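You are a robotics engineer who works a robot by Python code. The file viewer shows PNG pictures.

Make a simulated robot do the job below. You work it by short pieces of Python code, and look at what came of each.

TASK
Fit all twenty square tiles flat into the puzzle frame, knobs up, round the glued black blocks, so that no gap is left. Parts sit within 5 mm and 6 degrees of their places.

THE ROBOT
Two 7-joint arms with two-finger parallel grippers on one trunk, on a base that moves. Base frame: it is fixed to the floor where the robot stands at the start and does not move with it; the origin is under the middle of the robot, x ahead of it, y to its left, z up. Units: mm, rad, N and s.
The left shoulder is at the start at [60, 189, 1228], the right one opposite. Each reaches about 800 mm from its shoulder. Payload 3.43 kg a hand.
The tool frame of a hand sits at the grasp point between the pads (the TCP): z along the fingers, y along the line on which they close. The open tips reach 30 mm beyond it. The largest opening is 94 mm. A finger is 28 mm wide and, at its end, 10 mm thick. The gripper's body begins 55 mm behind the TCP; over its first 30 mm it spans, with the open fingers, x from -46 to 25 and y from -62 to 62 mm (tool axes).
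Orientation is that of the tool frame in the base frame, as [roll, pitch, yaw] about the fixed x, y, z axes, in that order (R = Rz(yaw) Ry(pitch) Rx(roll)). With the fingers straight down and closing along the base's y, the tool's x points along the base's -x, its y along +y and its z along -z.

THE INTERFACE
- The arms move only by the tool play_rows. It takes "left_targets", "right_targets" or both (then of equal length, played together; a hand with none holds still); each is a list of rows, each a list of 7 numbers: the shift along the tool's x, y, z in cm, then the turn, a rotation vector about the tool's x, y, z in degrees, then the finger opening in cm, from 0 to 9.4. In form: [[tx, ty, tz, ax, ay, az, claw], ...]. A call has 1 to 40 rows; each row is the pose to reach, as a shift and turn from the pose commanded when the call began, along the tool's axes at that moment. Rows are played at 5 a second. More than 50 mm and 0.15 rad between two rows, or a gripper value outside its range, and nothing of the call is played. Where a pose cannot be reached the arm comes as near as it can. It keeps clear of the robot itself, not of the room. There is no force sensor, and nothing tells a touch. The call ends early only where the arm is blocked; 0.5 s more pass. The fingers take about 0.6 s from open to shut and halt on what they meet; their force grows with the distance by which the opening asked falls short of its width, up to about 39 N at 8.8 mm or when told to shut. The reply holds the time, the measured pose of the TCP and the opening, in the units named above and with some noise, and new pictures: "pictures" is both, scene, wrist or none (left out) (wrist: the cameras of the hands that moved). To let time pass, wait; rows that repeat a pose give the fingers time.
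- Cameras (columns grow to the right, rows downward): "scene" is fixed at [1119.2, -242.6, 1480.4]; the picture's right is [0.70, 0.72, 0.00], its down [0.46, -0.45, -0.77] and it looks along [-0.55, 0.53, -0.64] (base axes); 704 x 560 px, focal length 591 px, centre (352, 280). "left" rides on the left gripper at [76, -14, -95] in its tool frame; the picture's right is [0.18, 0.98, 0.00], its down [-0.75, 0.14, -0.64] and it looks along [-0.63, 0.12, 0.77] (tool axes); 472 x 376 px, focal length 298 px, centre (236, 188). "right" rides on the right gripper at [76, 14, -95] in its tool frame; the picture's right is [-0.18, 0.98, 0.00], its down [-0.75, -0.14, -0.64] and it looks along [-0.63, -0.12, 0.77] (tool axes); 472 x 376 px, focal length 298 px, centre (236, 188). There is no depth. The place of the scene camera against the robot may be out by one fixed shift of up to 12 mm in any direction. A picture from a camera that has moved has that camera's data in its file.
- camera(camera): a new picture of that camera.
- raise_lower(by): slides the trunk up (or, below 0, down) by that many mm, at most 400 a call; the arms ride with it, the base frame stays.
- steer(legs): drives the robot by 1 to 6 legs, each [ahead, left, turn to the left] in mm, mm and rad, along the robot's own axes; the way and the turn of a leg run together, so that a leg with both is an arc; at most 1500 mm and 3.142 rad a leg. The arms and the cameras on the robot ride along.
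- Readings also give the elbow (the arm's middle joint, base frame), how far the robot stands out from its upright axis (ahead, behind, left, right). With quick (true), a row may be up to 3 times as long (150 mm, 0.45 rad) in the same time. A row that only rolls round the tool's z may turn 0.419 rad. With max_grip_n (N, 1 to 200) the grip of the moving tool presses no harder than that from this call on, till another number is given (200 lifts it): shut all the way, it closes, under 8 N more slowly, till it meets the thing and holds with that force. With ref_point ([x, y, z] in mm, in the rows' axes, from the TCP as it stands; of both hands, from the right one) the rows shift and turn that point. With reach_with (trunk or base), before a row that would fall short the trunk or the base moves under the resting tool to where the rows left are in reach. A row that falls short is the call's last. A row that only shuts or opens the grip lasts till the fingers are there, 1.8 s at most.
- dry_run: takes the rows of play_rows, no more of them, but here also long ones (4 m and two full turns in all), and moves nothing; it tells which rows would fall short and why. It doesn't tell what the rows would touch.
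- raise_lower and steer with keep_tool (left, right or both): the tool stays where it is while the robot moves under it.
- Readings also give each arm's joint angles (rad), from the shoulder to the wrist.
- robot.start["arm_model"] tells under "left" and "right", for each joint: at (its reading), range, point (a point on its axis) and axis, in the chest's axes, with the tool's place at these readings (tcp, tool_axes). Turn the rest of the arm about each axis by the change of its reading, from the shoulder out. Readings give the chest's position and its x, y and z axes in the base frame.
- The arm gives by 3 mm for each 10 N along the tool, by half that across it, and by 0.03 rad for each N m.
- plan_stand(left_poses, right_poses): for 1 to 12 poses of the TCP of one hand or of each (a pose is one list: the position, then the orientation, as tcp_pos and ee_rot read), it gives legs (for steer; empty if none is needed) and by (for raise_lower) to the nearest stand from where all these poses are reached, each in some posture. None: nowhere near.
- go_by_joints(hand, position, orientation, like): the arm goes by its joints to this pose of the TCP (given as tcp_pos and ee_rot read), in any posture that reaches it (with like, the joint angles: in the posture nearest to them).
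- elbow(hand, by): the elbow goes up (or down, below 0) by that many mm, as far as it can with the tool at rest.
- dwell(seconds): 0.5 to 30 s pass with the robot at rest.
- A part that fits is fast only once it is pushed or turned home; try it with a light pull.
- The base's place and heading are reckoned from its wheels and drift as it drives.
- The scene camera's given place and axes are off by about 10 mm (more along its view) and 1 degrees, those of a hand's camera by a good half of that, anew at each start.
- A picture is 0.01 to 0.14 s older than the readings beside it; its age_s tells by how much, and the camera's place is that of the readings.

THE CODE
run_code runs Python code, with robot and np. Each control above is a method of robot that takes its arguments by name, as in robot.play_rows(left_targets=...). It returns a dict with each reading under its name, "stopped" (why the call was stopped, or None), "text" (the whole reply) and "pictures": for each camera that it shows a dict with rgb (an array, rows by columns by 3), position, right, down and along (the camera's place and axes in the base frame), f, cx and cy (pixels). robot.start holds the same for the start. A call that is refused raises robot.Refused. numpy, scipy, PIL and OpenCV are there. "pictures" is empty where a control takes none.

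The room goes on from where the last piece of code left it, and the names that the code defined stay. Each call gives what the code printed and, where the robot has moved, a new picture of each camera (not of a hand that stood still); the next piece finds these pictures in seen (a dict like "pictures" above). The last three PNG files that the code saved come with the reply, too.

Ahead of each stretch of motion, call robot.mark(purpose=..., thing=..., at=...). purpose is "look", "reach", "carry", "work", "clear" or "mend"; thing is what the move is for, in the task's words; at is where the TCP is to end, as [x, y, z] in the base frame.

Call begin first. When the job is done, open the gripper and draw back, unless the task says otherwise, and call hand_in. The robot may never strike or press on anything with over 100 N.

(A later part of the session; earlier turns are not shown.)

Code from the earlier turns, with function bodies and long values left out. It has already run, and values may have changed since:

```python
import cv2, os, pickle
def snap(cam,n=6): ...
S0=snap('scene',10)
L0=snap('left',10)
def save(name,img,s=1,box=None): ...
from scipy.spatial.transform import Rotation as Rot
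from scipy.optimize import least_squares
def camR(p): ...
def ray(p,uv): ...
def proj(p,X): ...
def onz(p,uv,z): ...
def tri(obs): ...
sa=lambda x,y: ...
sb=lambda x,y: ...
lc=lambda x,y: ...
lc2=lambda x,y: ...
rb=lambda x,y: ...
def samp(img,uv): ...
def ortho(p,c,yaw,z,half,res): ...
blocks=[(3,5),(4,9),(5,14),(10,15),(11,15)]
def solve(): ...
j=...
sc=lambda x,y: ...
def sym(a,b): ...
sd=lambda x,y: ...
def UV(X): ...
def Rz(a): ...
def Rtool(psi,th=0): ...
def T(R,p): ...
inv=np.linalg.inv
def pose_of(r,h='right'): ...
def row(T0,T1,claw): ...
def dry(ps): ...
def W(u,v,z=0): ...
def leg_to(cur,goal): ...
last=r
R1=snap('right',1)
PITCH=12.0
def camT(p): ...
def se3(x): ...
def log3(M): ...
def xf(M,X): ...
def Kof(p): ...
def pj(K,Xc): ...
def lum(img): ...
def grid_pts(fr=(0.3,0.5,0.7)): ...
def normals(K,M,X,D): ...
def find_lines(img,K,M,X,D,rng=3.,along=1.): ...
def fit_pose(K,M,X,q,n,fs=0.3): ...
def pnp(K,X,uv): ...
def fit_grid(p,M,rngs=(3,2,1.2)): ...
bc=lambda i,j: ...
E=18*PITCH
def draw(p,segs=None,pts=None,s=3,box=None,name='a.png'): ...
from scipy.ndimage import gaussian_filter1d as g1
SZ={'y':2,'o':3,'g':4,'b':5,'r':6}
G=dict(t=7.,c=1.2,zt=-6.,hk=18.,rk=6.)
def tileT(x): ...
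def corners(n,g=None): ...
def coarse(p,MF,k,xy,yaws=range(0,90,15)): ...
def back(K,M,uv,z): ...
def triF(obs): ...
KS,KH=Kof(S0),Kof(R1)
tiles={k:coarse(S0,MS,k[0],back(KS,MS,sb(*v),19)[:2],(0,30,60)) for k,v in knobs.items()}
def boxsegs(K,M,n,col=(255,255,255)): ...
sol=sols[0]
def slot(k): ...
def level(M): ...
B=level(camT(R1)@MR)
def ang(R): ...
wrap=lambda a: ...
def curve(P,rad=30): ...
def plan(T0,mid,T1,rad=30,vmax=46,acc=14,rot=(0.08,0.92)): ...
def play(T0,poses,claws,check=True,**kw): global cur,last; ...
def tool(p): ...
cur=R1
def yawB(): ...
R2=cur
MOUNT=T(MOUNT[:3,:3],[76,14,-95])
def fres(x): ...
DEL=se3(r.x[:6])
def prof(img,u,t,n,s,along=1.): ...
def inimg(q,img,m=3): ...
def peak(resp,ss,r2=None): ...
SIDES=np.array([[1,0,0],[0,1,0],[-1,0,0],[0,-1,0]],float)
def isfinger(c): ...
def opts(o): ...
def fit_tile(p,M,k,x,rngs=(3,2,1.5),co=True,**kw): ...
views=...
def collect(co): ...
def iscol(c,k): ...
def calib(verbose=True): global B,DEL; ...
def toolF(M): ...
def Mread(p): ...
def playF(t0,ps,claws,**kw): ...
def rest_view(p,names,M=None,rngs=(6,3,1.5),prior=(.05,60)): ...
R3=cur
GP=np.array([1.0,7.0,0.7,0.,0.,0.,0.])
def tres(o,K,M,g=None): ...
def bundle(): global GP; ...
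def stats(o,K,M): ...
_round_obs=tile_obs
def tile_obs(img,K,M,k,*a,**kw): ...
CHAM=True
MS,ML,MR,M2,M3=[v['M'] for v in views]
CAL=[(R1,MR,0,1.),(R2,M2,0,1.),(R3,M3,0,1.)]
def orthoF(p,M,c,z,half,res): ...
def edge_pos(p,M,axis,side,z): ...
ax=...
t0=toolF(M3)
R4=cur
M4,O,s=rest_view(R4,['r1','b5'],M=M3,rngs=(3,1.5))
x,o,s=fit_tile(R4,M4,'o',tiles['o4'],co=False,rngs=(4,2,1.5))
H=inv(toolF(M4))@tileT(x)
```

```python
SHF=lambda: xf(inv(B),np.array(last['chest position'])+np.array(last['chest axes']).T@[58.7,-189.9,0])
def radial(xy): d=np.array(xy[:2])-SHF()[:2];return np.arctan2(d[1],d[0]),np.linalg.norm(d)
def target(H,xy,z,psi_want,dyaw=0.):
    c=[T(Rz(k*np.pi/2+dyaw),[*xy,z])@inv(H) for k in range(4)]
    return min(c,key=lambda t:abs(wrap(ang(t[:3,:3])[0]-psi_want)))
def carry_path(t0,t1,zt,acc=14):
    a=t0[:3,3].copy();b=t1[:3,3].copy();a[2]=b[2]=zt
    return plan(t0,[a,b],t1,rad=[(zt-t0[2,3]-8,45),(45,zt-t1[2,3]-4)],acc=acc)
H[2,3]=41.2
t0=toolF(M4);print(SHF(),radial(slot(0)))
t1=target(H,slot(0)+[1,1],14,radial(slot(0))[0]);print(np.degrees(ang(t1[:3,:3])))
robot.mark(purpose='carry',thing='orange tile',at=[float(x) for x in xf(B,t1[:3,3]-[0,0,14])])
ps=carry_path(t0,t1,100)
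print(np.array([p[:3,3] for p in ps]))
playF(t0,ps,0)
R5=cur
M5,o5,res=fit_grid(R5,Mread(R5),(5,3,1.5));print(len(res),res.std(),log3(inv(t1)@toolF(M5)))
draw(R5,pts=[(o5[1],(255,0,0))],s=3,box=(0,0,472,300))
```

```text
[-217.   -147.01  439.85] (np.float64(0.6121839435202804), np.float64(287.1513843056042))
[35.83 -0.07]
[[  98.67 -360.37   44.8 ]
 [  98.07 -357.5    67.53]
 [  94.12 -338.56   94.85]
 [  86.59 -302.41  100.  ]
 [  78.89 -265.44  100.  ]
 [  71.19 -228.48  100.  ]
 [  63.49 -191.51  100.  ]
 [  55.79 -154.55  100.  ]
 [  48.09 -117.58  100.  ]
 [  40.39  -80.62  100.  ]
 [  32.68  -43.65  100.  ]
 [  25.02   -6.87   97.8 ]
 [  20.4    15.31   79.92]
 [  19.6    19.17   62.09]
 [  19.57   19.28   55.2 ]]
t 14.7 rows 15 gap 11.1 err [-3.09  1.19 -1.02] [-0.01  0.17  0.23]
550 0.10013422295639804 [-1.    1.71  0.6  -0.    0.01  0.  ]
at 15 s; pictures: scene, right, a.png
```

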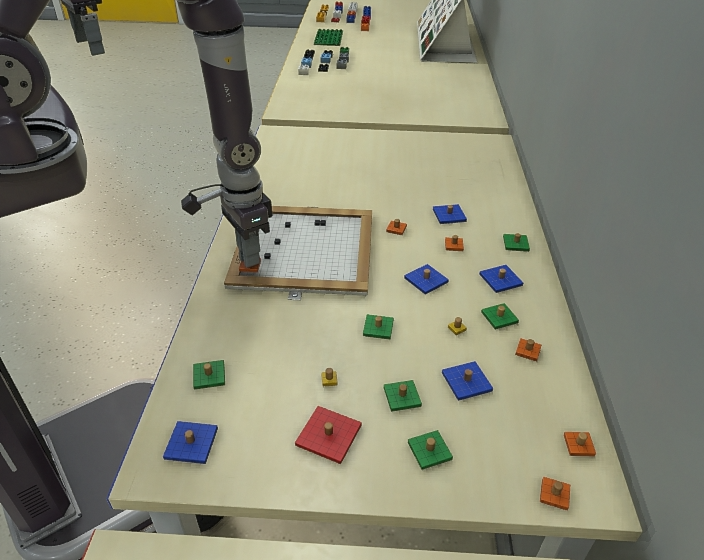

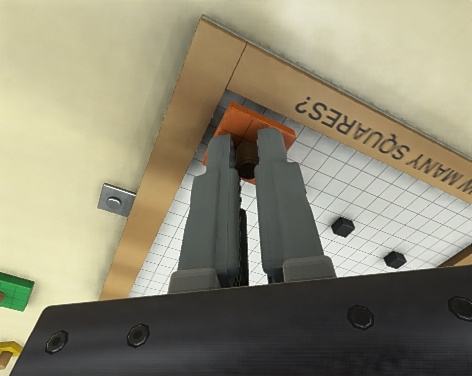

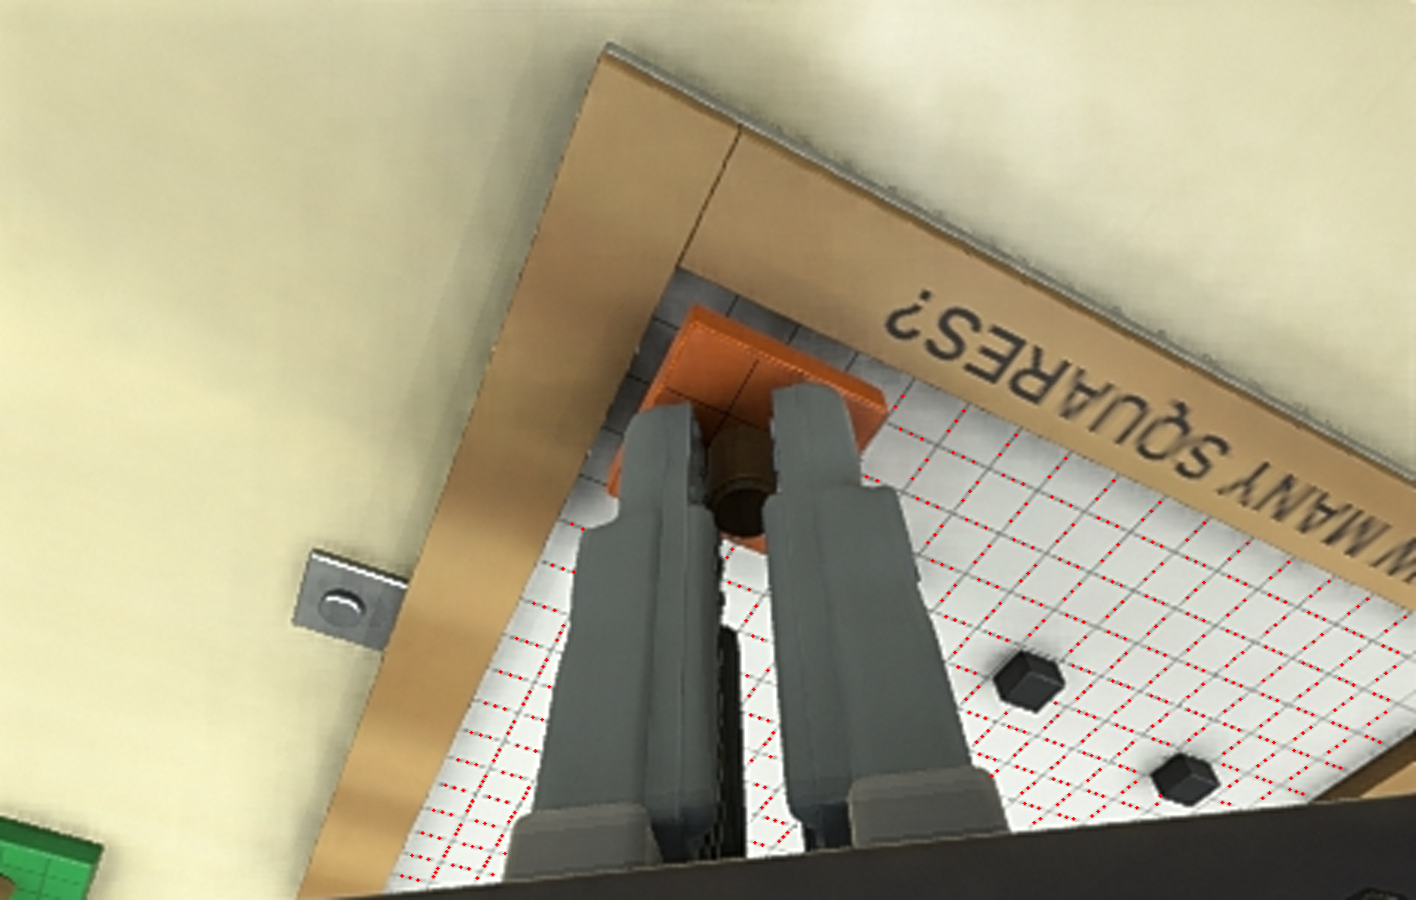

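```python
FP=np.array([0.5,7.,22.,5.6,8.])  # wall offset, rim height, rim outer offset, block half, block height
def gen_edge(img,K,M,P0,Pg,D,outv,rng,test,thr=6,mode='mag'):
    X=P0+FP@Pg;keep=xf(M,X)[:,2]>25
    if keep.sum()==0: return []
    P0=P0[keep];X=X[keep]
    u,t,nn=normals(K,M,X,np.tile(D,(len(X),1)));nn*=np.sign(((pj(K,xf(M,X+0.3*outv))-u)*nn).sum(1))[:,None]
    s=np.arange(-rng-2,rng+2.01,0.25);pr=prof(img,u,t,nn,s);ss=s[8:-8]
    gr=g1(pr,1.6,axis=1,order=1)*4;gm=(np.linalg.norm(gr,axis=-1)/1.7)[:,8:-8]
    off,v=peak(gm*test(pr[:,:-16],pr[:,16:]),ss,gm);q=u+off[:,None]*nn
    ok=(v>thr)&inimg(q,img)&(np.abs(off)<rng-.2)
    return [np.r_[P0[i],q[i],nn[i],Pg.ravel()] for i in np.where(ok)[0]]
def hsv(c):
    c=np.asarray(c,np.float32);return cv2.cvtColor(np.clip(c,0,255).reshape(-1,1,3)/255.,cv2.COLOR_RGB2HSV).reshape(c.shape)
def isfloor(c): h=hsv(c);return (h[...,1]<.16)&(h[...,2]>.52)
def istable(c): h=hsv(c);return (h[...,0]>44)&(h[...,0]<75)&(h[...,1]<.35)&(h[...,2]>.55)
def isblack(c): return (c.max(-1)<95)&(c.max(-1)-c.min(-1)<25)
def frame_obs(img,K,M,rng=2.5):
    cam=inv(M)[:3,3];zz=np.array([0,0,1.]);out={}
    for si,N in enumerate(SIDES):
        D=np.array([-N[1],N[0],0]);c=np.array([E/2,E/2,0]);P0=c+N*E/2+np.arange(-104,105,3.)[:,None]*D
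        d=(cam-c)@N-E/2
        Pg=np.zeros((5,3));Pg[0]=N
        if d>1: Pg[1]=zz;out['itop%d'%si]=gen_edge(img,K,M,P0,Pg,D,N,rng,lambda a,b:isfloor(a)&iscol(b,'wood'))
        elif d<-25:
            out['foot%d'%si]=gen_edge(img,K,M,P0,Pg,D,N,rng,lambda a,b:isfloor(a)&iscol(b,'wood'))
        if d<FP[2]-3:
            P1=c+N*E/2+np.arange(-124,125,3.)[:,None]*D
            Pg=np.zeros((5,3));Pg[2]=N;Pg[1]=zz;out['otop%d'%si]=gen_edge(img,K,M,P1,Pg,D,N,rng,lambda a,b:iscol(a,'wood')&istable(b))
        for bi,(i,j) in enumerate(blocks):
            c=np.array([(i+.5)*PITCH,(j+.5)*PITCH,0]);P0=c+np.arange(-3.5,3.6,1.75)[:,None]*D
            Pg=np.zeros((5,3));Pg[3]=N;far=(cam-c)@N<5
            if far:Pg[4]=zz
            out.setdefault('btop' if far else 'bfoot',[]).extend(gen_edge(img,K,M,P0,Pg,D,N,rng,lambda a,b:isblack(a)&isfloor(b)))
    return {k:np.array(v) for k,v in out.items() if len(v)>2}
def frres(o,K,M,fp=None):
    fp=FP if fp is None else fp
    return ((pj(K,xf(M,o[:,:3]+np.einsum('j,njk->nk',fp,o[:,7:].reshape(-1,5,3))))-o[:,3:5])*o[:,5:7]).sum(1)
FV=[(L0,ML),(R1,MR),(R5,M5),(S0,MS)]
for rg in (4,2.5,1.5):
    OO=[frame_obs(p['rgb'],Kof(p),M,rg) for p,M in FV]
    r=least_squares(lambda x:np.concatenate([frres(o,Kof(p),M,x) for (p,M),O in zip(FV,OO) for o in O.values()]),FP,loss='soft_l1',f_scale=.3);FP=r.x;print(FP,r.fun.std())
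for (p,M),O in zip(FV,OO): print({k:(len(o),round(float(np.median(frres(o,Kof(p),M))),2)) for k,o in O.items()})
def fit_hand(p,k,H0,M=None,sig=(1.5,1.5,.25,.006,.006,.05),rngs=(4,2,1.5)):
    Ci=inv(MOUNT@DEL);Hh=H0.copy()
    for rg in rngs:
        o=tile_obs(p['rgb'],KH,Ci@Hh,k,rg,step=1.25)
        w=np.where(o[:,13]==1,.35,1.)/0.3
        r=least_squares(lambda x:np.r_[2*np.tanh(w*tres(o,KH,Ci@H0@se3(x))/2),x/np.array(sig)],log3(inv(H0)@Hh),x_scale=[1,1,1,.02,.02,.02]);Hh=H0@se3(r.x)
    return Hh,o,r.x,np.sqrt(np.diag(inv(r.jac.T@r.jac)))
def show(Tt): return 'xyz %s rpy %s'%(Tt[:3,3].round(2),Rot.from_matrix(Tt[:3,:3]).as_euler('xyz',degrees=True).round(2))
for sig in [(1.5,1.5,.25,.006,.006,.05),(3,3,3,.05,.05,.05)]:
    H5,o,dx,sd_=fit_hand(R5,'o',H,sig=sig);print(dx[:3],np.degrees(dx[3:]),sd_[:3],np.degrees(sd_[3:]),show(toolF(M5)@H5),stats(o,KH,inv(MOUNT@DEL)@H5))
draw(R5,pts=opts(o)+[(v[:,3:5],(0,255,0)) for v in OO[2].values()],s=5,box=(130,40,420,280))
```

```text
[ 0.45  6.75 22.23  5.27  7.35] 0.2565536292757902
[ 0.45  6.74 22.23  5.27  7.35] 0.24884883422544138
[ 0.45  6.73 22.24  5.27  7.35] 0.2292996795943876
{'foot0': (70, -0.21), 'otop0': (83, -0.02), 'bfoot': (31, -0.16), 'btop': (50, -0.07), 'itop1': (40, 0.22), 'foot2': (19, 0.14), 'otop2': (9, -0.15), 'foot3': (45, -0.16), 'otop3': (50, 0.11)}
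{'foot0': (47, -0.18), 'otop0': (52, 0.1), 'btop': (46, 0.08), 'foot1': (70, -0.23), 'otop1': (80, 0.05), 'itop2': (69, 0.08), 'bfoot': (45, 0.16), 'otop3': (76, -0.19)}
{'btop': (21, -0.07), 'foot1': (10, -0.19), 'itop2': (38, 0.25), 'bfoot': (20, 0.31), 'itop3': (51, 0.16)}
{'itop0': (68, -0.07), 'bfoot': (45, 0.01), 'foot1': (70, -0.13), 'otop1': (83, -0.06), 'btop': (45, 0.13), 'foot2': (68, 0.03), 'otop2': (83, 0.01), 'itop3': (70, -0.17)}
[ 0. -0.  0.] [-0. -0.  0.] [0.11 0.13 0.22] [0.33 0.3  0.34] xyz [18.61 20.85 13.41] rpy [ 0.27  0.18 89.87] [(0, 29, 0.7, 0.16), (1, 22, -0.74, 0.11), (2, 4, -0.3, 0.1), (3, 6, 0.26, 0.08)]
[ 0. -0.  0.] [-0. -0.  0.] [0.2  0.24 0.58] [1.23 0.64 0.39] xyz [18.61 20.85 13.41] rpy [ 0.27  0.18 89.87] [(0, 29, 0.7, 0.16), (1, 22, -0.74, 0.11), (2, 4, -0.3, 0.1), (3, 6, 0.26, 0.08)]
at 15 s; pictures: a.png
```

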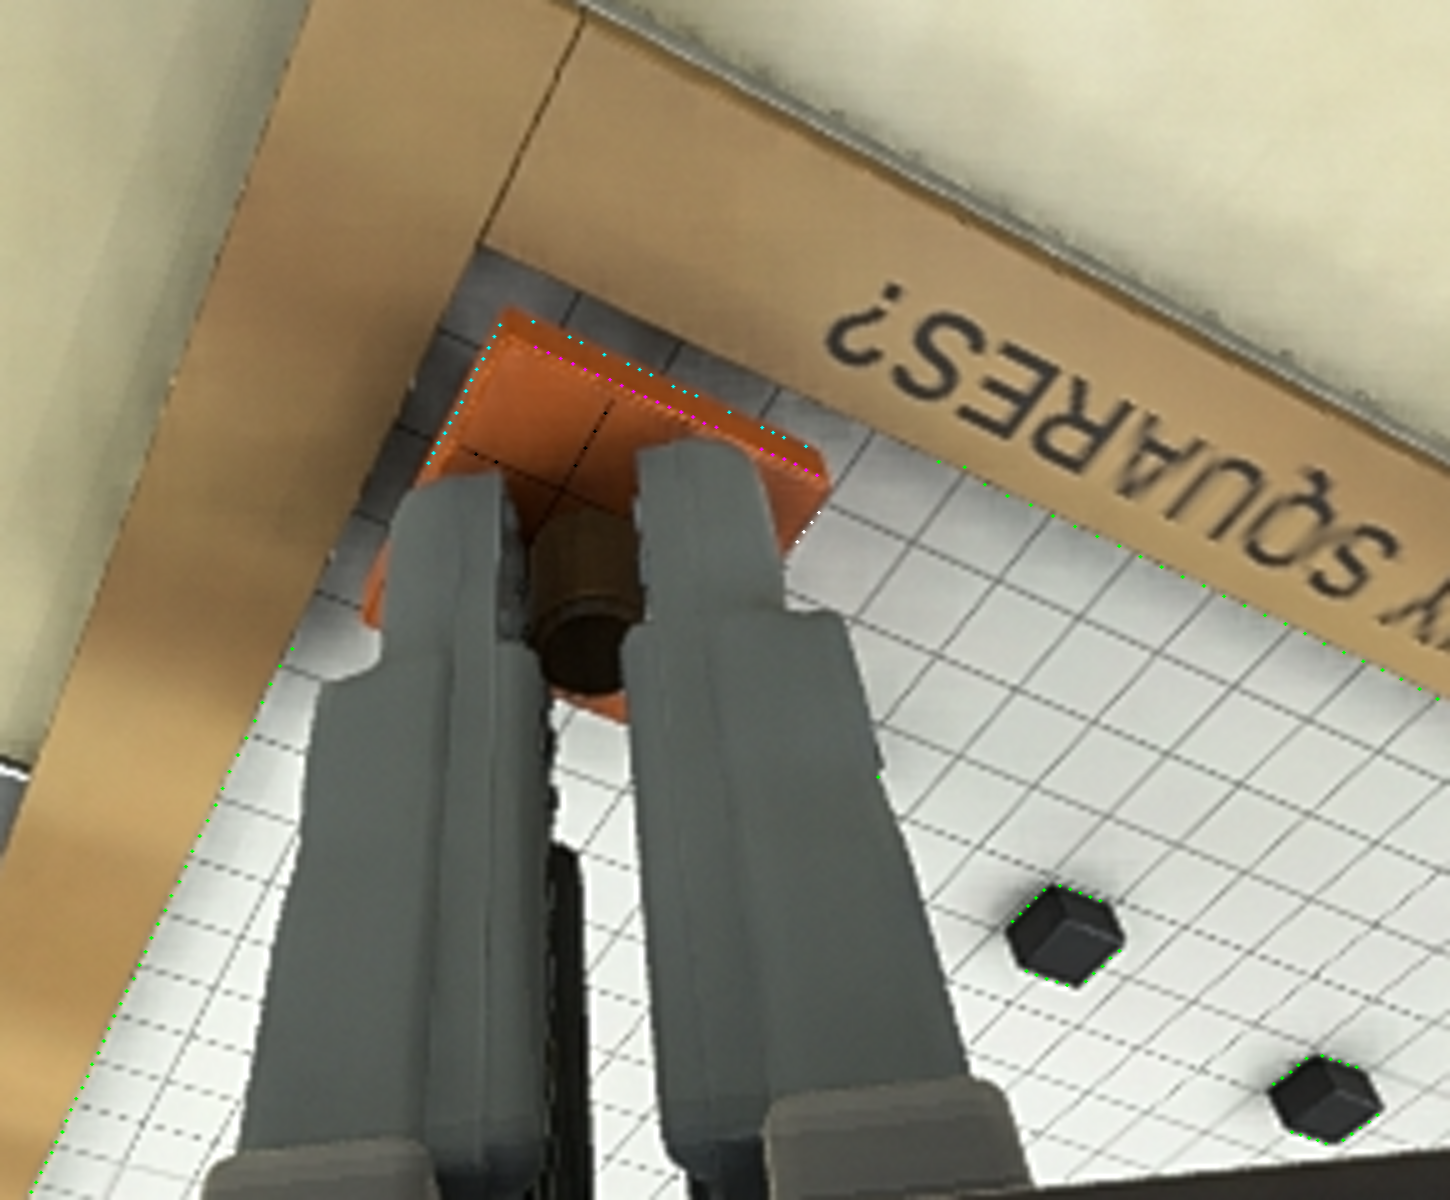

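```python
def gn(f,x0,nrob,steps,it=12,c=2.5):
    x=np.array(x0,float)
    for _ in range(it):
        r=f(x);J=np.stack([(f(x+np.eye(len(x))[i]*steps[i])-r)/steps[i] for i in range(len(x))],1)
        w=np.ones(len(r));w[:nrob]=1/(1+(r[:nrob]/c)**2)
        A=J.T@(J*w[:,None]);dx=-np.linalg.solve(A,J.T@(w*r));x+=dx
        if np.abs(dx/steps).max()<1: break
    return x,np.sqrt(np.diag(inv(A)))
ST=np.array([1e-3]*3+[1e-5]*3)
def fit_hand(p,k,H0,sig=(1.5,1.5,.25,.006,.006,.05),rngs=(4,2,1.5)):
    Ci=inv(MOUNT@DEL);x=np.zeros(6)
    for rg in rngs:
        o=tile_obs(p['rgb'],KH,Ci@H0@se3(x),k,rg,step=1.25)
        w=np.where(o[:,13]==1,.3,1.)/0.3
        x,sd_=gn(lambda x:np.r_[w*tres(o,KH,Ci@H0@se3(x)),x/np.array(sig)],x,len(o),ST)
    return H0@se3(x),o,x,sd_
for hz in (41.2,41.5):
  for sig in [(1.5,1.5,.25,.006,.006,.05),(3,3,3,.05,.05,.05)]:
    H[2,3]=hz
    H5,o,dx,sd_=fit_hand(R5,'o',H,sig=sig);print(dx[:3],np.degrees(dx[3:]),sd_[:3],np.degrees(sd_[3:]),show(toolF(M5)@H5),stats(o,KH,inv(MOUNT@DEL)@H5))
H4,o,dx,sd_=fit_hand(R4,'o',H);print(dx[:3],np.degrees(dx[3:]))
H3,o,dx,sd_=fit_hand(R3,'o',inv(toolF(M3))@tileT(tiles['o4']),sig=(3,3,3,.003,.003,.05));print(dx[:3],np.degrees(dx[3:]),sd_[:3],H3[:3,3])
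CAL.append((R5,M5,0,1.));calib()
```

```text
[ 0.34 -0.51 -0.38] [-0.62 -0.44 -0.31] [0.07 0.09 0.2 ] [0.32 0.3  0.21] xyz [19.12 21.19 13.03] rpy [-0.35 -0.26 89.55] [(0, 30, 0.14, 0.16), (1, 18, -1.06, 0.16), (2, 4, 0.04, 0.1), (3, 6, 0.56, 0.21)]
[ 0.53 -0.84  0.19] [-4.76 -1.85  0.23] [0.11 0.13 0.41] [0.88 0.53 0.23] xyz [19.45 21.38 13.6 ] rpy [-4.5  -1.65 90.17] [(0, 30, 0.04, 0.24), (1, 23, -0.35, 0.25), (2, 4, -0.08, 0.2), (3, 6, 0.11, 0.18)]
[ 0.39 -0.57 -0.27] [-0.57 -0.51 -0.27] [0.07 0.09 0.2 ] [0.32 0.3  0.21] xyz [19.18 21.24 12.84] rpy [-0.3  -0.33 89.6 ] [(0, 28, 0.14, 0.16), (1, 18, -1.04, 0.16), (2, 4, -0.03, 0.1), (3, 6, 0.52, 0.21)]
[ 0.55 -0.86  0.41] [-4.63 -1.9   0.18] [0.11 0.13 0.42] [0.9  0.54 0.24] xyz [19.47 21.39 13.51] rpy [-4.36 -1.71 90.12] [(0, 28, 0.04, 0.25), (1, 23, -0.37, 0.27), (2, 4, -0.07, 0.19), (3, 6, 0.1, 0.2)]
[ 0.08 -0.16 -0.12] [-0.17 -0.16  0.05]
[ 0.11 -0.19 -0.31] [-0.03 -0.13  0.03] [0.06 0.08 0.15] [ 0.06 -1.12 41.34]
DEL [-6.71 -5.54  0.28] [ 0.16  0.49 -0.71] cam [ 81.24   8.16 -91.22] B [388.38 192.12 787.57] 41.57162070353919 finger 0.7512672876832767
   [ 0.28 -0.14 -0.66] [-0.03  0.04  0.04]
   [0.09 0.42 0.21] [0.03 0.03 0.04]
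   [0.14 0.42 0.91] [-0.   -0.08 -0.06]
   [ 0.4  -0.41 -0.46] [0.01 0.03 0.04]
at 15 s; pictures: none, as the robot has not moved
```

```python
def zoom(p,box,s,g=0.8,interp=cv2.INTER_CUBIC):
    return 255*(np.clip(cv2.resize(p['rgb'][box[1]:box[3],box[0]:box[2]].astype(np.float32),None,fx=s,fy=s,interpolation=interp),0,255)/255)**g
bx=(198,95,302,150)
save('a.png',np.vstack([zoom(R4,bx,12,interp=cv2.INTER_NEAREST),zoom(R5,bx,12,interp=cv2.INTER_NEAREST)]))
import matplotlib;matplotlib.use('Agg');import matplotlib.pyplot as plt
fig,ax=plt.subplots(2,2,figsize=(12,8))
Mh=inv(MOUNT@DEL)@H4;cam=inv(Mh)[:3,3];j=0
for N in SIDES:
    if cam@N>18:
        D=np.array([-N[1],N[0],0]);ts=np.arange(-14,14,1.);X=N*17.6+ts[:,None]*D
        u,t,nn=normals(KH,Mh,X,np.tile(D,(len(X),1)));nn*=np.sign(((u-pj(KH,xf(Mh,[0,0,8.])))*nn).sum(1))[:,None]
        s=np.arange(-10,5,.25);okk=~isfinger(prof(R4['rgb'],u,t,nn,s)[:,:30]).any(1)
        for i,p in enumerate((R4,R5)):
            pr=prof(p['rgb'],u[okk],t[okk],nn[okk],s).mean(0)
            for c in range(3): ax[j,i].plot(s,pr[:,c],'rgb'[c])
            ax[j,i].plot(s,pr@[.299,.587,.114],'k');ax[j,i].grid();ax[j,i].axvline(((pj(KH,xf(Mh,X+[0,0,8]))-u)*nn).sum(1).mean())
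        j+=1
plt.savefig('b.png')
```

```text
Traceback (most recent call last):
  File "code24", line 6, in <module>
    import matplotlib;matplotlib.use('Agg');import matplotlib.pyplot as plt
    ^^^^^^^^^^^^^^^^^
ModuleNotFoundError: No module named 'matplotlib'
at 15 s; pictures: a.png
```

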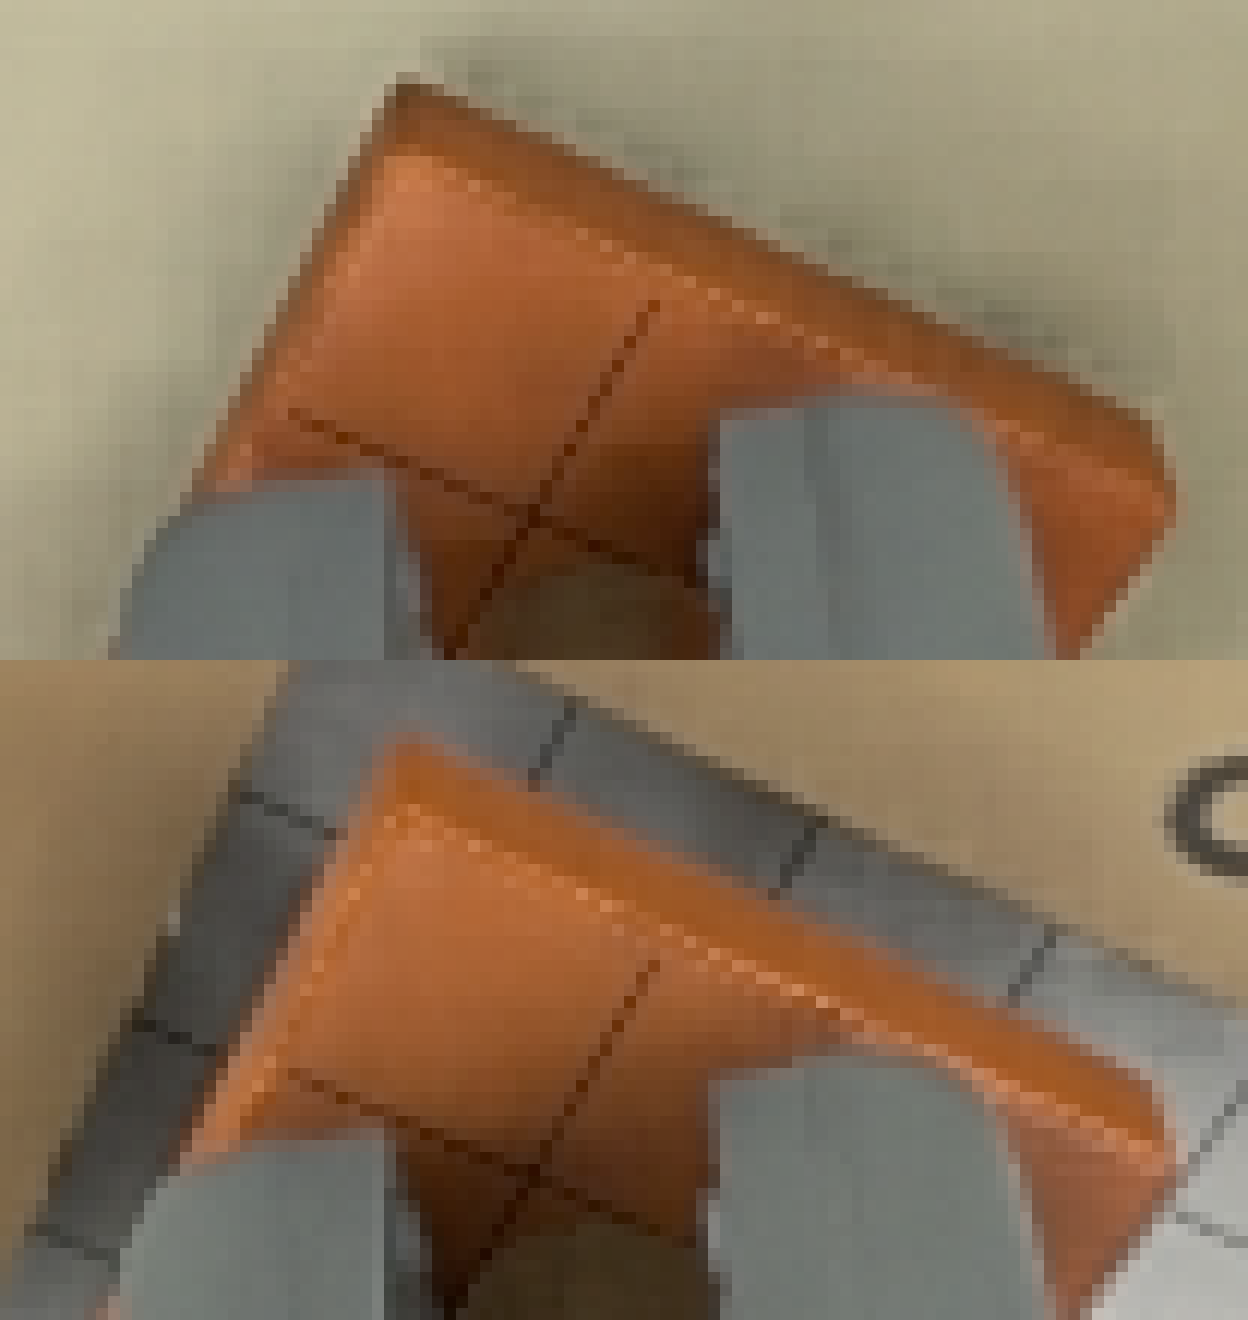

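```python
LW=np.array([.299,.587,.114]);GAM=2.2
def lin(pr): return 255*(np.clip(pr,0,None)/255)**GAM
def linprof(img,u,t,n,s,along=1.):
    key=id(img)
    if _LC.get('k')!=key or _LC['src'] is not img: _LC.update(k=key,src=img,v=lin(img.astype(np.float32)))
    return prof(_LC['v'],u,t,n,s,along)
_LC={}
def tile_obs(img,K,M,k,rng=3.,step=2.,lines=True,crease=True,sil=True):
    n=SZ[k];h=n*PITCH/2;cam=inv(M)[:3,3];out=[];zz=np.array([0,0,1.])
    ts=np.arange(-h+2.5,h-2.4,step);m_=len(ts)
    kn=pj(K,xf(M,[[0,0,z] for z in np.linspace(G['t'],G['t']+G['hk'],8)]));rr=G['rk']*K[0]/max(M[2,3]-10,30)+2
    for N in SIDES:
        D=np.array([-N[1],N[0],0]);vis=cam@N>h
        P0=N*h+ts[:,None]*D;DD=np.tile(D,(m_,1))
        if (xf(M,P0)[:,2]<25).any() or not sil: continue
        typ='bot' if vis else 'top'
        Pg=np.zeros((6,3));Pg[0]=-N/2
        m=np.cross(D,N*h+zz*(0 if typ=='bot' else G['t'])-cam);m/=np.linalg.norm(m);m*=np.sign(m@N)
        if typ=='bot': Pg[2]=-N+zz+m;Pg[5]=Pg[2]
        else: Pg[1]=zz;Pg[2]=-N-zz+m
        X=P0+GP[:6]@Pg
        u,t,nn=normals(K,M,X,DD);nn*=np.sign(((u-pj(K,xf(M,[0,0,G['t']])))*nn).sum(1))[:,None]
        s=np.arange(-rng-2,rng+2.01,0.25);pr=prof(img,u,t,nn,s);ss=s[8:-8]
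        gm=(np.linalg.norm(g1(linprof(img,u,t,nn,s),1.6,axis=1,order=1)*4,axis=-1)/1.7)[:,8:-8]
        ins=iscol(pr[:,:-16],k);ou=iscol(pr[:,16:],k);fg=isfinger(pr[:,16:])
        off,v=peak(gm*(ins&~ou&~fg),ss,gm);q=u+off[:,None]*nn
        ok=(v>7)&inimg(q,img)&(np.abs(off)<rng-.2)
        if typ=='top': ok&=np.linalg.norm(q[:,None]-kn[None],axis=-1).min(1)>rr
        for i in np.where(ok)[0]: out.append(np.r_[P0[i],np.zeros(6),q[i],nn[i],{'bot':0,'top':2}[typ],Pg.ravel()])
    if lines and K[0]/M[2,3]*PITCH>9:
        P0=[];DD=[]
        for i in range(1,n):
            for j in range(n):
                for f in (.2,.32,.44,.56,.68,.8):
                    P0+= [[i*PITCH-h,(j+f)*PITCH-h,0],[(j+f)*PITCH-h,i*PITCH-h,0]];DD+=[[0,1,0],[1,0,0]]
        P0=np.array(P0);DD=np.array(DD,float);X=P0*(1-GP[4]/(2*h))+[0,0,G['t']];u,t,nn=normals(K,M,X,DD)
        s=np.arange(-rng-1.5,rng+1.51,0.25);pr=prof(img,u,t,nn,s,1.25);y=g1(100*np.log(pr@LW+15),1.6,axis=1)
        r2=0.5*(y[:,:-12]+y[:,12:])-y[:,6:-6];rm=np.minimum(y[:,:-12],y[:,12:])-y[:,6:-6];rp=y[:,6:-6]-np.maximum(y[:,:-12],y[:,12:])
        sg=np.where(rm.max(1)>=0.7*rp.max(1),1,-1)[:,None]
        col=iscol(pr*(150/np.maximum(pr.max(-1,keepdims=True),1)),k)
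        if k in 'oy': col|=(hsv(pr)[...,1]>.62)
        resp=np.where(sg>0,rm,rp)*(col[:,:-12]&col[:,12:]);off,v=peak(resp,s[6:-6],r2*sg);q=u+off[:,None]*nn
        ok=(v>3)&inimg(q,img)&(np.abs(off)<rng-.2)&(xf(M,X)[:,2]>25)&(np.linalg.norm(q[:,None]-kn[None],axis=-1).min(1)>rr)
        for i in np.where(ok)[0]:
            Pg=np.zeros((6,3));Pg[1]=zz;Pg[4]=-P0[i]/(2*h);out.append(np.r_[P0[i],np.zeros(6),q[i],nn[i],3,Pg.ravel()])
    return np.array(out).reshape(-1,32)
GP[3]=0
for it in range(2): collect(False);bundle()
MS,ML,MR,M2,M3=[v['M'] for v in views]
for k,o in views[4]['o'].items(): print(k,stats(o,KH,views[4]['M']@tileT(tiles[k])))
CAL=[(R1,MR,0,1.),(R2,M2,0,1.),(R3,M3,0,1.),(R5,M5,0,1.)];calib()
def fit_hand(p,k,H0,sig=(1.5,1.5,.25,.004,.004,.05),rngs=(4,2,1.5),wsil=1.):
    Ci=inv(MOUNT@DEL);x=np.zeros(6)
    for rg in rngs:
        o=tile_obs(p['rgb'],KH,Ci@H0@se3(x),k,rg,step=1.25,lines=rg<5)
        w=np.where(o[:,13]==3,1.,wsil if rg<3 else 1.)/0.3
        x,sd_=gn(lambda x:np.r_[w*tres(o,KH,Ci@H0@se3(x)),x/np.array(sig)],x,len(o),ST)
    return H0@se3(x),o,x,sd_
H3,o,dx,sd_=fit_hand(R3,'o',inv(toolF(M3))@tileT(tiles['o4']),sig=(3,3,3,.003,.003,.05));print(dx[:3],np.degrees(dx[3:]),sd_[:3],H3[:3,3])
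H4,o,dx,sd_=fit_hand(R4,'o',H3);print(dx[:3],np.degrees(dx[3:]),H4[:3,3],stats(o,KH,inv(MOUNT@DEL)@H4))
for ws in (1,.1):
    H5,o,dx,sd_=fit_hand(R5,'o',H4,wsil=ws);print(dx[:3],np.degrees(dx[3:]),show(toolF(M5)@H5),stats(o,KH,inv(MOUNT@DEL)@H5))
print(show(toolF(M5)@H4))
```

```text
rms 0.13098185532484635 [-8.3   0.65  8.22  1.72  0.   -0.21 -0.56  0.  ]
rms 0.12970853372596652 [-8.32  0.65  8.23  1.73  0.   -0.21 -0.54  0.  ]
o4 [(0, 21, 0.05, 0.13), (2, 16, -0.01, 0.12), (3, 38, 0.03, 0.09)]
r1 [(0, 29, -0.04, 0.19), (2, 50, 0.04, 0.14), (3, 197, -0.01, 0.13)]
b5 [(2, 38, 0.05, 0.12), (3, 47, -0.03, 0.1)]
DEL [-6.72 -5.53  0.29] [ 0.17  0.49 -0.7 ] cam [ 81.23   8.15 -91.23] B [388.35 192.12 787.61] 41.56595586205176 finger 0.7630402351018972
   [ 0.27 -0.15 -0.65] [-0.03  0.05  0.04]
   [0.12 0.44 0.14] [0.04 0.04 0.05]
   [0.15 0.39 0.92] [ 0.   -0.1  -0.07]
   [ 0.38 -0.43 -0.41] [0.   0.03 0.04]
[ 0.05 -0.06 -0.11] [ 0.02 -0.15  0.06] [0.06 0.09 0.16] [ 0.1  -1.11 41.37]
[ 0.59  0.87 -0.23] [-0.02 -0.01  1.08] [ 0.44 -0.12 41.6 ] [(0, 38, 0.02, 0.11), (2, 5, 0.1, 0.08), (3, 12, 0.02, 0.09)]
[ 0.35 -0.35 -0.27] [-0.1  -0.38 -0.12] xyz [18.98 21.26 12.86] rpy [ 0.01 -0.57 89.9 ] [(0, 16, 0.2, 0.16), (2, 4, -0.14, 0.08), (3, 11, 0.43, 0.21)]
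[-0.08 -0.06 -0.01] [-0.   -0.02 -0.19] xyz [18.7  20.83 13.11] rpy [ 0.1  -0.21 89.83] [(0, 16, 0.82, 0.18), (2, 4, -0.7, 0.07), (3, 11, 0.01, 0.11)]
xyz [18.64 20.9  13.13] rpy [ 0.11 -0.19 90.02]
at 15 s; pictures: none, as the robot has not moved
```

```python
def lumgrad(img,u,t,nn,s,pr):
    y=pr@LW;y=255*(np.clip(y,0,None)/255)**GAM
    return np.abs(g1(y,1.6,axis=1,order=1)*4)[:,8:-8]
def tile_obs(img,K,M,k,rng=3.,step=2.,lines=True,crease=True,sil=True):
    n=SZ[k];h=n*PITCH/2;cam=inv(M)[:3,3];out=[];zz=np.array([0,0,1.])
    ts=np.arange(-h+2.5,h-2.4,step);m_=len(ts)
    kn=pj(K,xf(M,[[0,0,z] for z in np.linspace(G['t'],G['t']+G['hk'],8)]));rr=G['rk']*K[0]/max(M[2,3]-10,30)+2
    for N in SIDES:
        D=np.array([-N[1],N[0],0]);vis=cam@N>h
        P0=N*h+ts[:,None]*D;DD=np.tile(D,(m_,1))
        if (xf(M,P0)[:,2]<25).any() or not sil: continue
        typ='bot' if vis else 'top'
        Pg=np.zeros((6,3));Pg[0]=-N/2
        m=np.cross(D,N*h+zz*(0 if typ=='bot' else G['t'])-cam);m/=np.linalg.norm(m);m*=np.sign(m@N)
        if typ=='bot': Pg[2]=-N+zz+m;Pg[5]=Pg[2]
        else: Pg[1]=zz;Pg[2]=-N-zz+m
        X=P0+GP[:6]@Pg
        u,t,nn=normals(K,M,X,DD);nn*=np.sign(((u-pj(K,xf(M,[0,0,G['t']])))*nn).sum(1))[:,None]
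        s=np.arange(-rng-2,rng+2.01,0.25);pr=prof(img,u,t,nn,s);ss=s[8:-8]
        gm=lumgrad(img,u,t,nn,s,pr)
        ins=iscol(pr[:,:-16],k);ou=iscol(pr[:,16:],k);fg=isfinger(pr[:,16:])
        off,v=peak(gm*(ins&~ou&~fg),ss,gm);q=u+off[:,None]*nn
        ok=(v>9)&inimg(q,img)&(np.abs(off)<rng-.2)
        if typ=='top': ok&=np.linalg.norm(q[:,None]-kn[None],axis=-1).min(1)>rr
        for i in np.where(ok)[0]: out.append(np.r_[P0[i],np.zeros(6),q[i],nn[i],{'bot':0,'top':2}[typ],Pg.ravel()])
    if lines and K[0]/M[2,3]*PITCH>9:
        P0=[];DD=[]
        for i in range(1,n):
            for j in range(n):
                for f in (.2,.32,.44,.56,.68,.8):
                    P0+= [[i*PITCH-h,(j+f)*PITCH-h,0],[(j+f)*PITCH-h,i*PITCH-h,0]];DD+=[[0,1,0],[1,0,0]]
        P0=np.array(P0);DD=np.array(DD,float);X=P0*(1-GP[4]/(2*h))+[0,0,G['t']];u,t,nn=normals(K,M,X,DD)
        s=np.arange(-rng-1.5,rng+1.51,0.25);pr=prof(img,u,t,nn,s,1.25);y=g1(100*np.log(pr@LW+15),1.6,axis=1)
        r2=0.5*(y[:,:-12]+y[:,12:])-y[:,6:-6];rm=np.minimum(y[:,:-12],y[:,12:])-y[:,6:-6];rp=y[:,6:-6]-np.maximum(y[:,:-12],y[:,12:])
        sg=np.where(rm.max(1)>=0.7*rp.max(1),1,-1)[:,None]
        col=iscol(pr*(150/np.maximum(pr.max(-1,keepdims=True),1)),k)
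        if k in 'oy': col|=(hsv(pr)[...,1]>.62)
        resp=np.where(sg>0,rm,rp)*(col[:,:-12]&col[:,12:]);off,v=peak(resp,s[6:-6],r2*sg);q=u+off[:,None]*nn
        ok=(v>3)&inimg(q,img)&(np.abs(off)<rng-.2)&(xf(M,X)[:,2]>25)&(np.linalg.norm(q[:,None]-kn[None],axis=-1).min(1)>rr)
        for i in np.where(ok)[0]:
            Pg=np.zeros((6,3));Pg[1]=zz;Pg[4]=-P0[i]/(2*h);out.append(np.r_[P0[i],np.zeros(6),q[i],nn[i],3,Pg.ravel()])
    return np.array(out).reshape(-1,32)
def gen_edge(img,K,M,P0,Pg,D,outv,rng,test,thr=6):
    X=P0+FP@Pg;keep=xf(M,X)[:,2]>25
    if keep.sum()==0: return []
    P0=P0[keep];X=X[keep]
    u,t,nn=normals(K,M,X,np.tile(D,(len(X),1)));nn*=np.sign(((pj(K,xf(M,X+0.3*outv))-u)*nn).sum(1))[:,None]
    s=np.arange(-rng-2,rng+2.01,0.25);pr=prof(img,u,t,nn,s);ss=s[8:-8]
    gm=lumgrad(img,u,t,nn,s,pr)
    off,v=peak(gm*test(pr[:,:-16],pr[:,16:]),ss,gm);q=u+off[:,None]*nn
    ok=(v>thr)&inimg(q,img)&(np.abs(off)<rng-.2)
    return [np.r_[P0[i],q[i],nn[i],Pg.ravel()] for i in np.where(ok)[0]]
for it in range(2): collect(False);bundle()
MS,ML,MR,M2,M3=[v['M'] for v in views]
for k,o in views[4]['o'].items(): print(k,stats(o,KH,views[4]['M']@tileT(tiles[k])))
CAL=[(R1,MR,0,1.),(R2,M2,0,1.),(R3,M3,0,1.),(R5,M5,0,1.)];calib()
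H3,o,dx,sd_=fit_hand(R3,'o',inv(toolF(M3))@tileT(tiles['o4']),sig=(3,3,3,.003,.003,.05));print(dx[:3],np.degrees(dx[3:]),sd_[:3],H3[:3,3])
H4,o,dx,sd_=fit_hand(R4,'o',H3);print(dx[:3],np.degrees(dx[3:]),H4[:3,3],stats(o,KH,inv(MOUNT@DEL)@H4))
for ws in (1,.1):
    H5,o,dx,sd_=fit_hand(R5,'o',H4,wsil=ws);print(dx[:3],np.degrees(dx[3:]),show(toolF(M5)@H5),stats(o,KH,inv(MOUNT@DEL)@H5))
FV=[(L0,ML),(R1,MR),(R5,M5),(S0,MS)]
for rg in (2,1.5):
    OO=[frame_obs(p['rgb'],Kof(p),M,rg) for p,M in FV]
    r=least_squares(lambda x:np.concatenate([frres(o,Kof(p),M,x) for (p,M),O in zip(FV,OO) for o in O.values()]),FP,loss='soft_l1',f_scale=.3);FP=r.x;print(FP,r.fun.std())
for (p,M),O in zip(FV,OO): print({k:(len(o),round(float(np.median(frres(o,Kof(p),M))),2)) for k,o in O.items()})
```

```text
rms 0.12777967269087964 [-8.28  0.74  8.18  1.68 -0.   -0.18 -0.63  0.08]
rms 0.12855106567584065 [-8.28  0.74  8.18  1.68  0.   -0.18 -0.62  0.08]
o4 [(0, 20, 0.05, 0.13), (2, 16, 0.01, 0.12), (3, 38, 0.03, 0.08)]
r1 [(0, 29, -0.02, 0.19), (2, 50, 0.04, 0.14), (3, 197, -0.01, 0.13)]
b5 [(2, 38, 0.03, 0.1), (3, 47, -0.01, 0.08)]
DEL [-6.72 -5.54  0.27] [ 0.17  0.49 -0.7 ] cam [ 81.25   8.15 -91.23] B [388.35 192.1  787.66] 41.56140204109805 finger 0.7672557270762752
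   [ 0.26 -0.14 -0.61] [-0.03  0.05  0.03]
   [0.11 0.43 0.09] [0.05 0.04 0.05]
   [0.16 0.37 0.89] [ 0.   -0.09 -0.06]
   [ 0.38 -0.43 -0.37] [0.   0.03 0.04]
[ 0.06 -0.08 -0.15] [ 0.01 -0.13  0.04] [0.06 0.09 0.16] [ 0.12 -1.12 41.29]
[ 0.56  0.89 -0.19] [-0.01 -0.    1.05] [ 0.49 -0.13 41.48] [(0, 38, 0.01, 0.12), (2, 5, 0.08, 0.07), (3, 12, 0.02, 0.09)]
[ 0.15 -0.04  0.07] [-0.02 -0.37  0.02] xyz [18.65 21.02 13.3 ] rpy [ 0.09 -0.51 90.  ] [(0, 4, 0.33, 0.03), (2, 4, -0.29, 0.09), (3, 11, 0.21, 0.15)]
[-0.11 -0.07  0.  ] [ 0.   -0.01 -0.29] xyz [18.67 20.76 13.24] rpy [ 0.11 -0.16 89.69] [(0, 2, 0.67, 0.24), (2, 4, -0.71, 0.07), (3, 11, 0.0, 0.11)]
[ 0.35  6.78 22.29  5.61  7.3 ] 0.26174823980324907
[ 0.35  6.78 22.29  5.61  7.29] 0.2230986166104596
{'foot0': (70, -0.14), 'otop0': (83, -0.05), 'bfoot': (31, -0.2), 'btop': (50, 0.04), 'itop1': (37, 0.05), 'foot2': (16, 0.09), 'otop2': (9, -0.1), 'foot3': (45, -0.04), 'otop3': (49, 0.09)}
{'foot0': (47, -0.06), 'otop0': (52, 0.05), 'btop': (45, 0.05), 'foot1': (70, -0.11), 'otop1': (80, 0.03), 'itop2': (69, 0.04), 'bfoot': (45, 0.09), 'otop3': (70, -0.07)}
{'btop': (21, -0.04), 'foot1': (10, -0.04), 'itop2': (38, 0.13), 'bfoot': (20, 0.45), 'itop3': (49, 0.08)}
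{'itop0': (68, -0.07), 'bfoot': (45, -0.19), 'foot1': (70, 0.06), 'otop1': (83, -0.09), 'btop': (45, 0.03), 'foot2': (68, 0.08), 'otop2': (83, 0.01), 'itop3': (70, -0.17)}
at 15 s; pictures: none, as the robot has not moved
```

```python
def find_lines(img,K,M,X,D,rng=3.,along=1.):
    keep=xf(M,X)[:,2]>25;X=X[keep];D=D[keep]
    u,t,n=normals(K,M,X,D);keep=inimg(u,img);X,u,t,n=X[keep],u[keep],t[keep],n[keep]
    if not len(X): return X,u,n
    s=np.arange(-rng-1.5,rng+1.51,0.25);pr=prof(img,u,t,n,s,along);y=g1(100*np.log(pr@LW+15),1.6,axis=1)
    r2=0.5*(y[:,:-12]+y[:,12:])-y[:,6:-6];rm=np.minimum(y[:,:-12],y[:,12:])-y[:,6:-6]
    h=hsv(pr);col=(h[...,1]<.17)&(h[...,2]>.5)
    off,v=peak(rm*(col[:,:-12]&col[:,12:]),s[6:-6],r2);q=u+off[:,None]*n
    ok=(v>3)&inimg(q,img)&(np.abs(off)<rng-.2)
    return X[ok],q[ok],n[ok]
GX,GD=grid_pts((.25,.42,.58,.75))
placed={}   # slot -> [x,y,yaw]
LET={v:k for k,v in SZ.items()}
def slotT(x): return T(Rz(x[2]),[x[0],x[1],0])
def freegrid():
    keep=np.ones(len(GX),bool)
    for k in placed:
        c=slot(k);h=sol[k][2]*6+.5;keep&=~((np.abs(GX[:,0]-c[0])<h)&(np.abs(GX[:,1]-c[1])<h))
    return GX[keep],GD[keep]
def frame_view(p,M=None,rngs=(5,2.5,1.5),tsig=.15,verbose=True,free=()):
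    M0=Mread(p);M=M0 if M is None else M;X0,D0=freegrid();img=p['rgb'];tl={k:np.array(v,float) for k,v in placed.items()}
    for rg in rngs:
        X,q,n=find_lines(img,KH,M,X0,D0,min(rg,4))
        FO=frame_obs(img,KH,M,rg);FO=[o for k,o in FO.items() if k!='bfoot'];FO=np.vstack(FO) if FO else np.zeros((0,22))
        TO={}
        for k,x in tl.items():
            u=pj(KH,xf(M,[*x[:2],8]))
            if xf(M,[*x[:2],8])[2]<40 or not(-80<u[0]<552 and -80<u[1]<330): continue
            o=tile_obs(img,KH,M@slotT(x),LET[sol[k][2]],min(rg,4),sil=False)
            if len(o)>=6: TO[k]=o
        ks=list(TO)
        def f(y):
            Mx=se3(y[:6])@M;e=log3(Mx@inv(M0))
            R=[((pj(KH,xf(Mx,X))-q)*n).sum(1)/.25,frres(FO,KH,Mx)/.4]+[tres(TO[k],KH,Mx@slotT(tl[k]+y[6+3*i:9+3*i]))/.3 for i,k in enumerate(ks)]
            R+=[e[:3]/1.5,e[3:]/.0015]+[(tl[k]+y[6+3*i:9+3*i]-placed[k])/(np.array([1,1,.02])*(2. if k in free else tsig)) for i,k in enumerate(ks)]
            return np.concatenate(R)
        nr=len(X)+len(FO)+sum(len(o) for o in TO.values())
        y,sd_=gn(f,np.zeros(6+3*len(ks)),nr,np.r_[ST,np.tile([1e-3,1e-3,1e-5],len(ks))],it=6,c=2. if rg<3 else 4.)
        rms=np.median(np.abs(f(y)[:nr]));M=se3(y[:6])@M
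        for i,k in enumerate(ks): tl[k]=tl[k]+y[6+3*i:9+3*i]
    e=log3(M@inv(M0))
    if verbose: print(' view: grid',len(X),'rim',len(FO),'tiles',{k:len(o) for k,o in TO.items()},'med',round(rms,2),'vs reading',e[:3],np.degrees(e[3:]))
    p['M']=M;p['dbg']=[(q,(255,0,0)),(FO[:,3:5],(0,255,0))]+[(o[:,9:11],(0,255,255)) for o in TO.values()];p['tl']={k:tl[k] for k in ks}
    return M
M5=frame_view(R5);H=H4.copy();print(show(toolF(M5)@H))
t0=toolF(M5);t1=target(H,slot(0)+[.3,.3],9,ang(t0[:3,:3])[0])
playF(t0,[t1],0)
M=frame_view(cur);print(show(toolF(M)@H))
```

```text
view: grid 727 rim 119 tiles {} med 0.15 vs reading [-0.43  0.04 -0.42] [ 0.02 -0.02  0.03]
xyz [18.58 20.84 13.28] rpy [ 0.12 -0.14 89.97]
t 15.9 rows 1 gap 11.1 err [-0.96 -0.65  0.06] [-0.    0.08  0.04]
 view: grid 647 rim 98 tiles {} med 0.14 vs reading [-0.17  0.38 -0.36] [ 0.03 -0.02  0.04]
xyz [19.28 17.93  8.79] rpy [ 0.05  0.04 89.96]
at 16 s; pictures: scene, right
```

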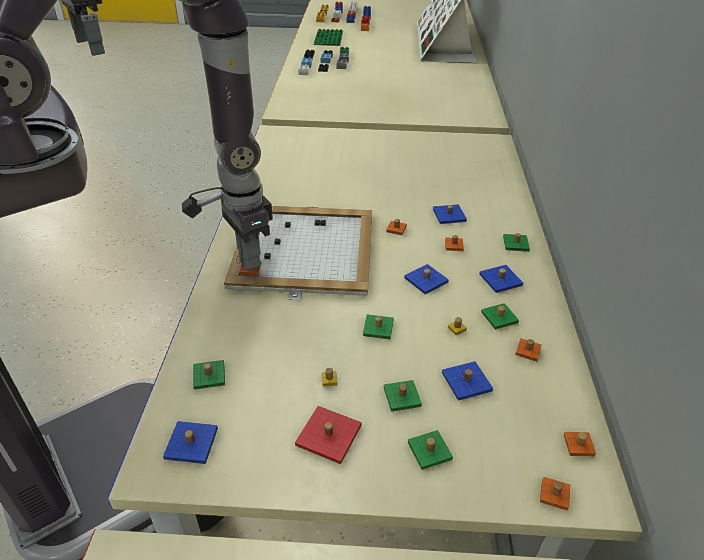

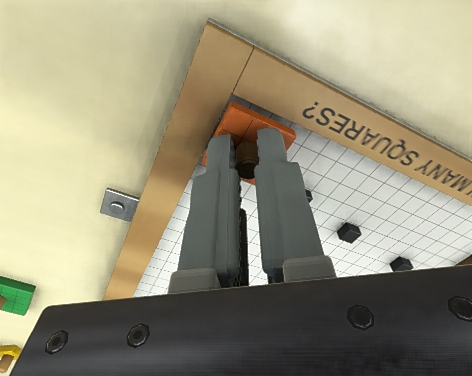

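```python
R6=cur
p=snap('right',1);M_=frame_view(p,M);print(show(toolF(M_)@H),p['position'],R6['position'],p['age_s'],R6['age_s'])
p=dict(seen['right']);p['position']=np.array(p['position']);M_=frame_view(p,M);print(show(toolF(M_)@H))
for q in (R3,R4,R5,R6): print(q['read']['right_joint angles'],q['read']['chest position'],q['read']['clock'],q['age_s'])
```

```text
view: grid 646 rim 97 tiles {} med 0.15 vs reading [-0.17  0.37 -0.35] [ 0.03 -0.02  0.04]
xyz [19.28 17.93  8.79] rpy [ 0.05  0.05 89.96] [361.2 148.8 934.1] [361.2 148.8 934.1] 0.08 0.08
 view: grid 647 rim 103 tiles {} med 0.15 vs reading [-0.15  0.36 -0.36] [ 0.03 -0.02  0.04]
xyz [19.29 17.92  8.8 ] rpy [ 0.06  0.04 89.97]
[1.295, 1.007, 0.518, 1.414, 0.016, 0.206, -0.127] [127.1, -90.8, 1227.4] 9.7 0.084
[1.299, 1.005, 0.518, 1.417, 0.023, 0.204, -0.138] [126.8, -90.8, 1227.5] 11.1 0.087
[0.093, 0.576, 1.03, 1.497, 0.127, 0.047, -0.148] [125.8, -89.0, 1224.1] 14.7 0.077
[0.098, 0.628, 0.965, 1.541, 0.168, 0.014, -0.194] [126.1, -88.5, 1224.1] 15.9 0.08
at 16 s; pictures: none, as the robot has not moved
```

```python
def go_tile(pts,claw=0,dyaw=0.):
    t0=toolF(cur['M']);psi=ang(t0[:3,:3])[0]
    playF(t0,[target(H,p[:2],p[2],psi,dyaw) for p in pts],claw)
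    M=frame_view(cur);return toolF(M)@H
c=slot(0)
Tt=go_tile([[c[0]+.9,c[1]+.8,5.5],[c[0]+.5,c[1]+.5,1.5],[c[0]-.3,c[1]-.3,-.4]]);print(show(Tt))
Hn,o,dx,sd_=fit_hand(cur,'o',H,wsil=.1,sig=(1.5,1.5,.5,.01,.01,.05));print(dx[:3],np.degrees(dx[3:]),show(toolF(cur['M'])@Hn))
save('a.png',cur['rgb'],6,(160,60,360,220))
```

```text
t 17.2 rows 3 gap 11.1 err [0.67 1.04 1.41] [ 0.28  0.03 -0.02]
 view: grid 538 rim 85 tiles {} med 0.13 vs reading [ 0.59 -1.06  0.59] [ 0.05 -0.05 -0.02]
xyz [17.42 17.64 -0.12] rpy [-0.13  0.18 90.  ]
[-0.01 -0.08 -0.05] [-0.02 -0.08 -0.02] xyz [17.49 17.63 -0.16] rpy [-0.15  0.1  89.98]
at 17 s; pictures: scene, right, a.png
```

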